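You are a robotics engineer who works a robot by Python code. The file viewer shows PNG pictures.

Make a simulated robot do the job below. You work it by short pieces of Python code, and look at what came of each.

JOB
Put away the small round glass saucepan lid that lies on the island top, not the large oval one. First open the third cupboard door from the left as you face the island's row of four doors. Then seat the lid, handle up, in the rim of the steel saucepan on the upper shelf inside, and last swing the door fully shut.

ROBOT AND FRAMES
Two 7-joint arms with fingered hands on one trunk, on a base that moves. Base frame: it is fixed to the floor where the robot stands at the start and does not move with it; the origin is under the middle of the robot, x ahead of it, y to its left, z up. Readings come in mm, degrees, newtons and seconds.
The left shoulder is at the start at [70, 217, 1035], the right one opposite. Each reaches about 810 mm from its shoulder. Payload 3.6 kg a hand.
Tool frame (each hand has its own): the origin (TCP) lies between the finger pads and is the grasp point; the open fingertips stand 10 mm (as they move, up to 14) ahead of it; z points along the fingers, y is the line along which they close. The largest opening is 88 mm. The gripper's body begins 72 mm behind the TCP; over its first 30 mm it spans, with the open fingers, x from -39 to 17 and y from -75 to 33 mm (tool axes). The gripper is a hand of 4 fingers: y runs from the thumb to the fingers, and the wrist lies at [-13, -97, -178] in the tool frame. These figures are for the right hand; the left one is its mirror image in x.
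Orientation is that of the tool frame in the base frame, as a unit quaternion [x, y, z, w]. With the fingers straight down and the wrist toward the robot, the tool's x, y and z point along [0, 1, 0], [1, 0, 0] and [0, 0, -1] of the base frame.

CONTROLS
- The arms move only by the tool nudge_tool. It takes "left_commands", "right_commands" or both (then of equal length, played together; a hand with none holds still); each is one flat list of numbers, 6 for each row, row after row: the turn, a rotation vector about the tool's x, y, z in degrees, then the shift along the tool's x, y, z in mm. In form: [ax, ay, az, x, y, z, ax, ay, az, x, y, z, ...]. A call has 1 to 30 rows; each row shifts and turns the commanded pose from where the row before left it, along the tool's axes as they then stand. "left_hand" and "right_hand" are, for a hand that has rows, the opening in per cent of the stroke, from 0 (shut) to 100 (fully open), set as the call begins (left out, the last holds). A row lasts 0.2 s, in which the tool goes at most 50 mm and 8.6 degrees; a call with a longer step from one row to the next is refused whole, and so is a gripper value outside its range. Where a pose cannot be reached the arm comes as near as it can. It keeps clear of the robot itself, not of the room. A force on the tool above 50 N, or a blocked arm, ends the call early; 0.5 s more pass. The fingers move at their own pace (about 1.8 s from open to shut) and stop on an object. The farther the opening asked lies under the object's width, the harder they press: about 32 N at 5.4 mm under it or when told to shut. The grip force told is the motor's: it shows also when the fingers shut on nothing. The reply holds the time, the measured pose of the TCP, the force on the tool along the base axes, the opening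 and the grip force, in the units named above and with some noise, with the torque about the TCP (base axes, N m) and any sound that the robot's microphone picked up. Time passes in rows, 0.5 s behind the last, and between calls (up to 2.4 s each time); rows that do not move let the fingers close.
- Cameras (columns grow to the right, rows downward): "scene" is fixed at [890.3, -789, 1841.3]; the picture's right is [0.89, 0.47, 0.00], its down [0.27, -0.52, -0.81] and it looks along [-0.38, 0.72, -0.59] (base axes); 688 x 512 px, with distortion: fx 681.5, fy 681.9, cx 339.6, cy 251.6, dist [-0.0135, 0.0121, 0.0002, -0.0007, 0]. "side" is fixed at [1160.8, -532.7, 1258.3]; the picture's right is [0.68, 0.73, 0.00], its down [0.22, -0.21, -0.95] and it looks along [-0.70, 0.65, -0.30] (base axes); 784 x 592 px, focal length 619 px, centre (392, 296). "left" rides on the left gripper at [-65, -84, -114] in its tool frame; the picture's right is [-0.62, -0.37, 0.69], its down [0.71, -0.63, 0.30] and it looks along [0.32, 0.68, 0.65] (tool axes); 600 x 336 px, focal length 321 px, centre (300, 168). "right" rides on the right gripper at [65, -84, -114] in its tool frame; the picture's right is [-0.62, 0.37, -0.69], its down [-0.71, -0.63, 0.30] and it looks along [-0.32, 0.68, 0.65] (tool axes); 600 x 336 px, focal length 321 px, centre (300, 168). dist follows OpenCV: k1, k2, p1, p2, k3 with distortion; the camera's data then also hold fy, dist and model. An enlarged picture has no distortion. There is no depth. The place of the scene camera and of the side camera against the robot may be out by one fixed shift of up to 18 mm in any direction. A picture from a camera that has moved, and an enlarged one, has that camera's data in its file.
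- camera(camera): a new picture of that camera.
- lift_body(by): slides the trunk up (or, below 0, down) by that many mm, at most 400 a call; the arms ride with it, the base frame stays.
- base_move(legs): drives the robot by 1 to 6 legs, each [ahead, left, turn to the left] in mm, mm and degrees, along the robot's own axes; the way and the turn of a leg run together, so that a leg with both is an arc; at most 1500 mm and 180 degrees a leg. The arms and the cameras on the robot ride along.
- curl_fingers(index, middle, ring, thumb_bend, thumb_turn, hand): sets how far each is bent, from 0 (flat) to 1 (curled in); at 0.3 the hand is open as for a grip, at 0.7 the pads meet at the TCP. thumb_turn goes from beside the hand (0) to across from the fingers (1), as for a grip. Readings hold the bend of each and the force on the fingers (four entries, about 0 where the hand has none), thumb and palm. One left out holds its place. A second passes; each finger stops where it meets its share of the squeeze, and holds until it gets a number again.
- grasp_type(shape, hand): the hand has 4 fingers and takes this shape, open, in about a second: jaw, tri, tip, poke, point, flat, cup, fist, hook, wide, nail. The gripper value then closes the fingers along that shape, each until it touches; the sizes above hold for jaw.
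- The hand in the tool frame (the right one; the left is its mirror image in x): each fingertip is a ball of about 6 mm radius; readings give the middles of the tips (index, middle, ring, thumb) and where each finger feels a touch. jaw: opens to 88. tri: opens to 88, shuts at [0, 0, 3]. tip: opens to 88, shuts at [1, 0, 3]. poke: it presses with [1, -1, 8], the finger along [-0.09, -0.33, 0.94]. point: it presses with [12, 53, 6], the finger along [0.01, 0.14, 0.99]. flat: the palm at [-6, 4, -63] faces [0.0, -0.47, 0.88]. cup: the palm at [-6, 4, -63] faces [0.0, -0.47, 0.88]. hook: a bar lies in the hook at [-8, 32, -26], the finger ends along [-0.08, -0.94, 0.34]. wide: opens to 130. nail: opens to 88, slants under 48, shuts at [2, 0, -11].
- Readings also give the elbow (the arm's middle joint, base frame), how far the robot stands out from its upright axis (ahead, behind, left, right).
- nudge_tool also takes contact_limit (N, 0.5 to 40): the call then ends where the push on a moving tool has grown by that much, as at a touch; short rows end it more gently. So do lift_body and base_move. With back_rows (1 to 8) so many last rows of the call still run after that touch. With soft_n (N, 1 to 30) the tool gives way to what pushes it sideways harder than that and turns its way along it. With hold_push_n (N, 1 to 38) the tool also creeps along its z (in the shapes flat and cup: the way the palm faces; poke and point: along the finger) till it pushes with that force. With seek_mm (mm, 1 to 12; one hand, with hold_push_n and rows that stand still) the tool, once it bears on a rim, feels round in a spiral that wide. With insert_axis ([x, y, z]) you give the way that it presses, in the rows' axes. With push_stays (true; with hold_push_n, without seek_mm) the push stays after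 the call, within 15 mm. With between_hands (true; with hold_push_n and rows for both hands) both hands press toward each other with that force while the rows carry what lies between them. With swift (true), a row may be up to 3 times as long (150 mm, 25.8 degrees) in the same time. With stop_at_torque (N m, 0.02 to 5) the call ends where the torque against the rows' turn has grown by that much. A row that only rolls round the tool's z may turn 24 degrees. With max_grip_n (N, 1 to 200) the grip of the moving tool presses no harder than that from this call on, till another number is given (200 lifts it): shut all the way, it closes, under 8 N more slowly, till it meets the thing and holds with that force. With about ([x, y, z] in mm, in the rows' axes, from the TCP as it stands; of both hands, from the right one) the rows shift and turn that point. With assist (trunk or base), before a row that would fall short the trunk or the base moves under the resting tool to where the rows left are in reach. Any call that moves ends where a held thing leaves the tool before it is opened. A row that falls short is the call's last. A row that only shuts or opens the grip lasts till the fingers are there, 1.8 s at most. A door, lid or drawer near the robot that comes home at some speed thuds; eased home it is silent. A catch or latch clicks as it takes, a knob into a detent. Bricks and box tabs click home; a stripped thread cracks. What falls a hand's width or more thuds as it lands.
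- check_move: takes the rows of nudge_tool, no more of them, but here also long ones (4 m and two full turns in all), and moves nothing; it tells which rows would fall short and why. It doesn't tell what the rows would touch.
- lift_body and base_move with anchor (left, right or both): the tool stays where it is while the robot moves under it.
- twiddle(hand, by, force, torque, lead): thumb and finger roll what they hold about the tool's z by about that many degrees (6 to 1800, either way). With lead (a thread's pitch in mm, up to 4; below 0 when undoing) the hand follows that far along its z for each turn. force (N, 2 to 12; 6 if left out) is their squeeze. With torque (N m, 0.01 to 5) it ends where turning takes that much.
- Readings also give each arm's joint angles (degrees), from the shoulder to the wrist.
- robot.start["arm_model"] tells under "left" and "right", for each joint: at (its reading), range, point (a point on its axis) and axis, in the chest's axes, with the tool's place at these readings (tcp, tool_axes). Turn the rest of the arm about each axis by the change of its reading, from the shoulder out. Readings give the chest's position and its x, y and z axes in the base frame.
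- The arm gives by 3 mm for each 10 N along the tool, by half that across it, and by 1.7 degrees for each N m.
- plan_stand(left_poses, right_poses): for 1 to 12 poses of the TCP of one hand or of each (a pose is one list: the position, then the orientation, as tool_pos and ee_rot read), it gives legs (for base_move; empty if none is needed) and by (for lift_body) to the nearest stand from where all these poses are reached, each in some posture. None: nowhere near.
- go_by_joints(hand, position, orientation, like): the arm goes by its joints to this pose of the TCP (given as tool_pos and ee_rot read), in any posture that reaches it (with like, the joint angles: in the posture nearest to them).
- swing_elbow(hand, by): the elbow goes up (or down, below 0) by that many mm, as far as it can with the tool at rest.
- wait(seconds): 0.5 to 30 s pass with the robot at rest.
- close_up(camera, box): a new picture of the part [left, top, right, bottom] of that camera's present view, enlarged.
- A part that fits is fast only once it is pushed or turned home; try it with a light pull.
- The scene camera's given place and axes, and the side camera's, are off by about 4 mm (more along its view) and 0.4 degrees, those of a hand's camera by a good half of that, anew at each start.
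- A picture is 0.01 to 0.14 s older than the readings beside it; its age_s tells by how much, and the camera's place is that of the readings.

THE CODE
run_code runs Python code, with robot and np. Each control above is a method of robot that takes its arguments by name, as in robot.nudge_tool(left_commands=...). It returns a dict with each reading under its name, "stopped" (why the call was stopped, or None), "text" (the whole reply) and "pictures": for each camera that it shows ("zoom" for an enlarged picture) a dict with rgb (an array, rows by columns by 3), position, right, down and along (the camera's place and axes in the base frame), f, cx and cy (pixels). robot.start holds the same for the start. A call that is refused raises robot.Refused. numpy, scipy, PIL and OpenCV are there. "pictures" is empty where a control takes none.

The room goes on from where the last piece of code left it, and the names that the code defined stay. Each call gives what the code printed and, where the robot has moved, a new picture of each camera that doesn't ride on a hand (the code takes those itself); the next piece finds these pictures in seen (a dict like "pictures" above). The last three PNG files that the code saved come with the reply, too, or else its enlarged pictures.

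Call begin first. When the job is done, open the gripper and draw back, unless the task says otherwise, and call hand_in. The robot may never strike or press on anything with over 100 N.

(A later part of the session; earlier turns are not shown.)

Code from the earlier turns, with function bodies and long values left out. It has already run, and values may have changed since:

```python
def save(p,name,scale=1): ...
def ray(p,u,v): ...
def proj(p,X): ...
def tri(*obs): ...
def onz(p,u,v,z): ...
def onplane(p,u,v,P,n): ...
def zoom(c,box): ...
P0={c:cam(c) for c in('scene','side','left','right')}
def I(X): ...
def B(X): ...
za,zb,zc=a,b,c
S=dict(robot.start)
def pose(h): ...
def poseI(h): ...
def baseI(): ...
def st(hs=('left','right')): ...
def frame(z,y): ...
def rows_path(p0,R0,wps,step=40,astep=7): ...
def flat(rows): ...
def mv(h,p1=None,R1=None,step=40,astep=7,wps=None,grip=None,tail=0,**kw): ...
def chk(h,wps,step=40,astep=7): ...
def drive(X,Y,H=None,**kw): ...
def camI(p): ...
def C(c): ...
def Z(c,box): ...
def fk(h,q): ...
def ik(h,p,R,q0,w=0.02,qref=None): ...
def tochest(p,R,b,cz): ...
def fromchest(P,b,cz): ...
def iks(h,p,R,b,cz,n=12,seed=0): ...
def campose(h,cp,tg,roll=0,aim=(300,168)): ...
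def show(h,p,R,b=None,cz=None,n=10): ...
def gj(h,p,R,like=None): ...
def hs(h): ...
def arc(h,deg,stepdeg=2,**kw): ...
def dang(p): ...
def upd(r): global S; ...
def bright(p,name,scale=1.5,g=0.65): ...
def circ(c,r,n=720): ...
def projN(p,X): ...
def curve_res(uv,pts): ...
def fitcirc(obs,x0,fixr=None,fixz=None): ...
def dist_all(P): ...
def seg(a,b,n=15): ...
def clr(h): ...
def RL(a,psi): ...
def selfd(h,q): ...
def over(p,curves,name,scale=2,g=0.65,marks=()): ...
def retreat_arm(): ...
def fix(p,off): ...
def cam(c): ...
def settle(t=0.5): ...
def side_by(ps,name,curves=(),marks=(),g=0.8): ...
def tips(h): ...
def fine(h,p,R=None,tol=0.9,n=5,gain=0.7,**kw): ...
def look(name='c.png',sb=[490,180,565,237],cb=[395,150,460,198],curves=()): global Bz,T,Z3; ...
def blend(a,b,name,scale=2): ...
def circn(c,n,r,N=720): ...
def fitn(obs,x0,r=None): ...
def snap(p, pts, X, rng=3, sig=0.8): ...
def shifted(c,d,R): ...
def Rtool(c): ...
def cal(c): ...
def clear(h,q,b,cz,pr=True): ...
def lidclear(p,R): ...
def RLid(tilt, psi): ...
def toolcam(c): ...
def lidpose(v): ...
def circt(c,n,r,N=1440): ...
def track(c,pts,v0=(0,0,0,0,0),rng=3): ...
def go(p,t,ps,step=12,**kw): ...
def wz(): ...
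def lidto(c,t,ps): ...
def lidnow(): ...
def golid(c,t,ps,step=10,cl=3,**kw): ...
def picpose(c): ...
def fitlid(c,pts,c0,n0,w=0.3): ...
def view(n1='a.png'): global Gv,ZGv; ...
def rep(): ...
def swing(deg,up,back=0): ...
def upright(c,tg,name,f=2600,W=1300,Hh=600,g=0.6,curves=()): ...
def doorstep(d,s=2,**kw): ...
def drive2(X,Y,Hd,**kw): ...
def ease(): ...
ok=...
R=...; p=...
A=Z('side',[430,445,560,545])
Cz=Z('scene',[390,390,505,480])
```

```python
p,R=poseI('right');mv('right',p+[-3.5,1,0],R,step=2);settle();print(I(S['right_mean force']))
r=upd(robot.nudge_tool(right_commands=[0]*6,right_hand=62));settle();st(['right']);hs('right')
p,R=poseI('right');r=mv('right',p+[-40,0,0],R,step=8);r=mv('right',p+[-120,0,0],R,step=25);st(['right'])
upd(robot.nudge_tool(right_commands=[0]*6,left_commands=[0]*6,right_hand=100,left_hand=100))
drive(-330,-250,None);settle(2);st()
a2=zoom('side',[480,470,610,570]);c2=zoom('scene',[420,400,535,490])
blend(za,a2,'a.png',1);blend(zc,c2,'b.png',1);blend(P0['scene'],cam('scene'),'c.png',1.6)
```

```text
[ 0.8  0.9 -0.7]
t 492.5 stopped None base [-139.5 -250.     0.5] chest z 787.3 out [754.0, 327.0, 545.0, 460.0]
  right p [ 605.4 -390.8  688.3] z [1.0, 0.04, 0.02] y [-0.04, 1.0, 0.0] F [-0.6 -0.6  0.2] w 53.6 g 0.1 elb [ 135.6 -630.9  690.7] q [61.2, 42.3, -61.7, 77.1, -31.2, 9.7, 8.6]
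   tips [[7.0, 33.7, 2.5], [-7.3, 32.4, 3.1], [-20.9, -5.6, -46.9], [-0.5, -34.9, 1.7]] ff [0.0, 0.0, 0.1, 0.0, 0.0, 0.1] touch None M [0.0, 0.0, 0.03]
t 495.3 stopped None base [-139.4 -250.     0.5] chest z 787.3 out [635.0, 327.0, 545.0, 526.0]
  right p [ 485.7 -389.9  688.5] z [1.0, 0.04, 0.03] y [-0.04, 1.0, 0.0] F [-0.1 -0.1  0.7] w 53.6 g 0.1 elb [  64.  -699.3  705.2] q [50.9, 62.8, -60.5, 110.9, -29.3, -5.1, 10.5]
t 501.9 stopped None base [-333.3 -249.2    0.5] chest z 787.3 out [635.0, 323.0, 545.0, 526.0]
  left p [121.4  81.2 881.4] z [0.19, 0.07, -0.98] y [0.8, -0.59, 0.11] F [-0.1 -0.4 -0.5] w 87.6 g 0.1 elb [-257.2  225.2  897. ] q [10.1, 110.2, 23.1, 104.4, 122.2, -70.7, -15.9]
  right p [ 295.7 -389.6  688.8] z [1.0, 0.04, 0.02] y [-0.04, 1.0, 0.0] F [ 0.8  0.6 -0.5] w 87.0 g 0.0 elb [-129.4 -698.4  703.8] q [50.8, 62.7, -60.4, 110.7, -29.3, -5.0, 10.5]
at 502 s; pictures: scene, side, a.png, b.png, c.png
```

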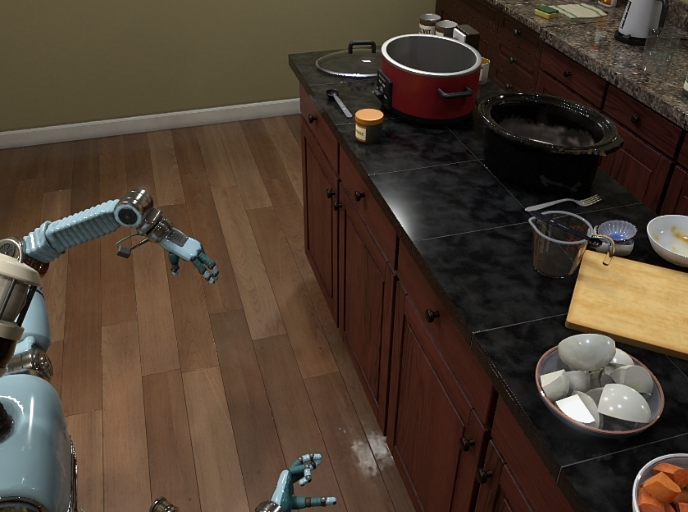

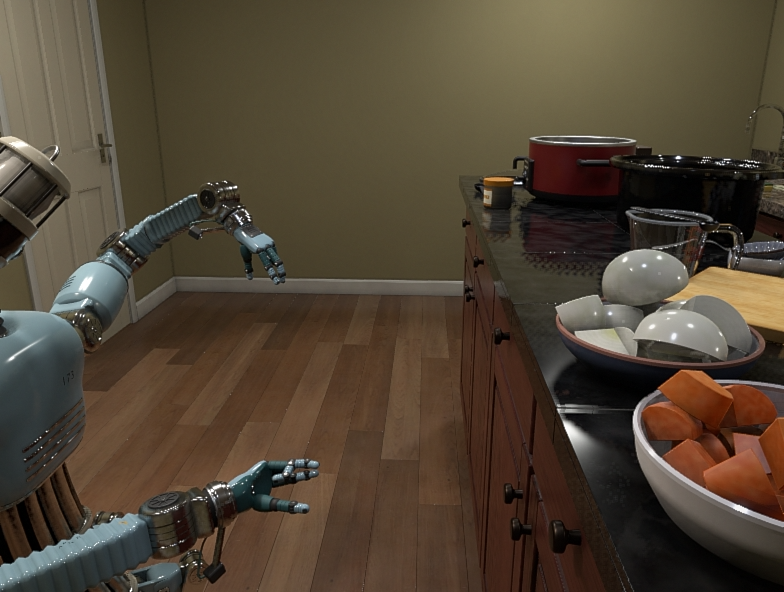

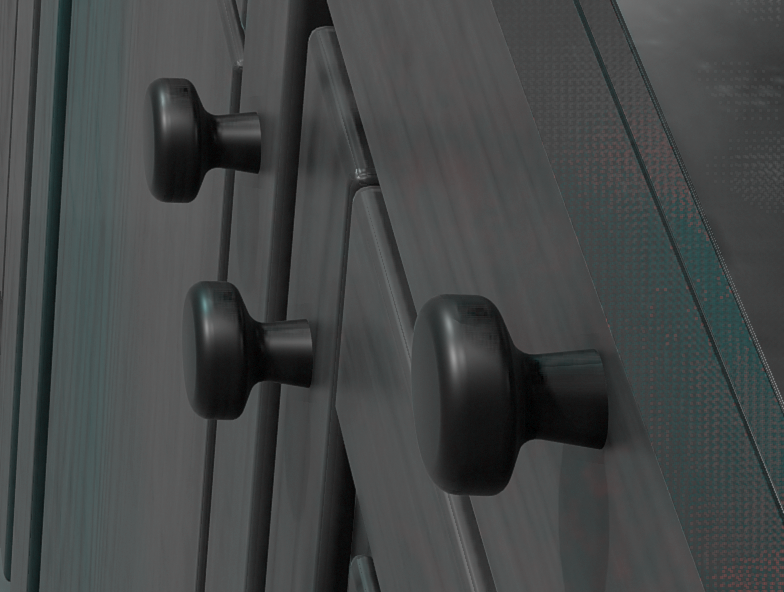

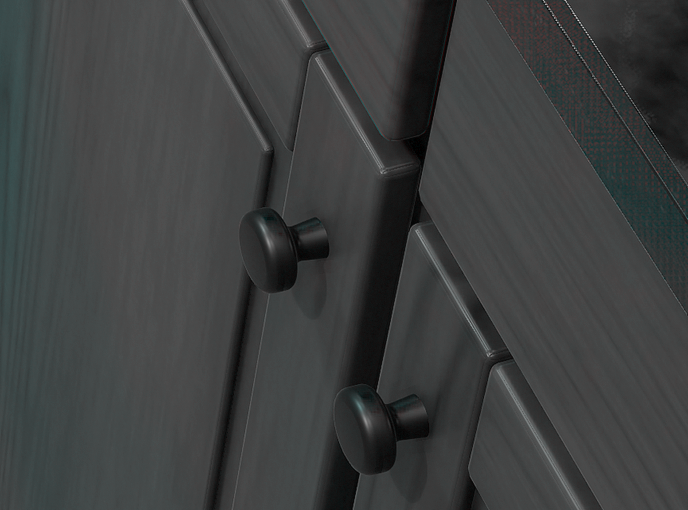

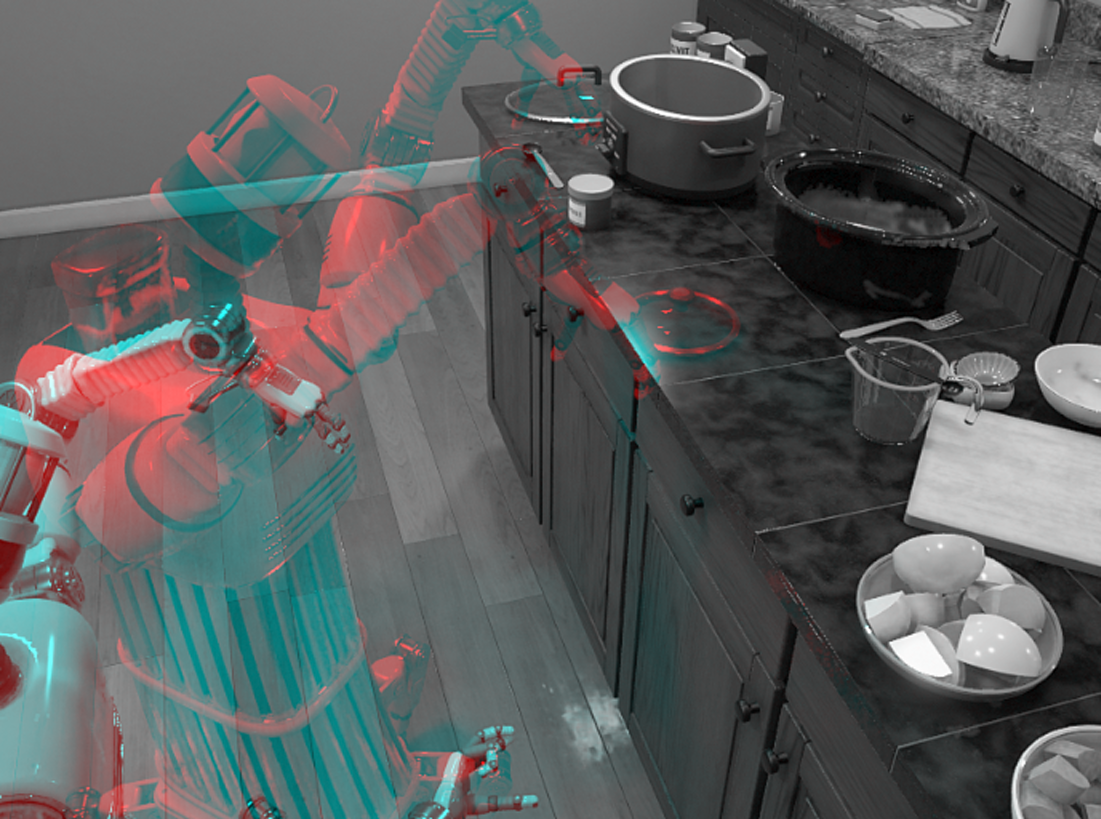

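Request:
hand_in()

```text
Handed in.
```

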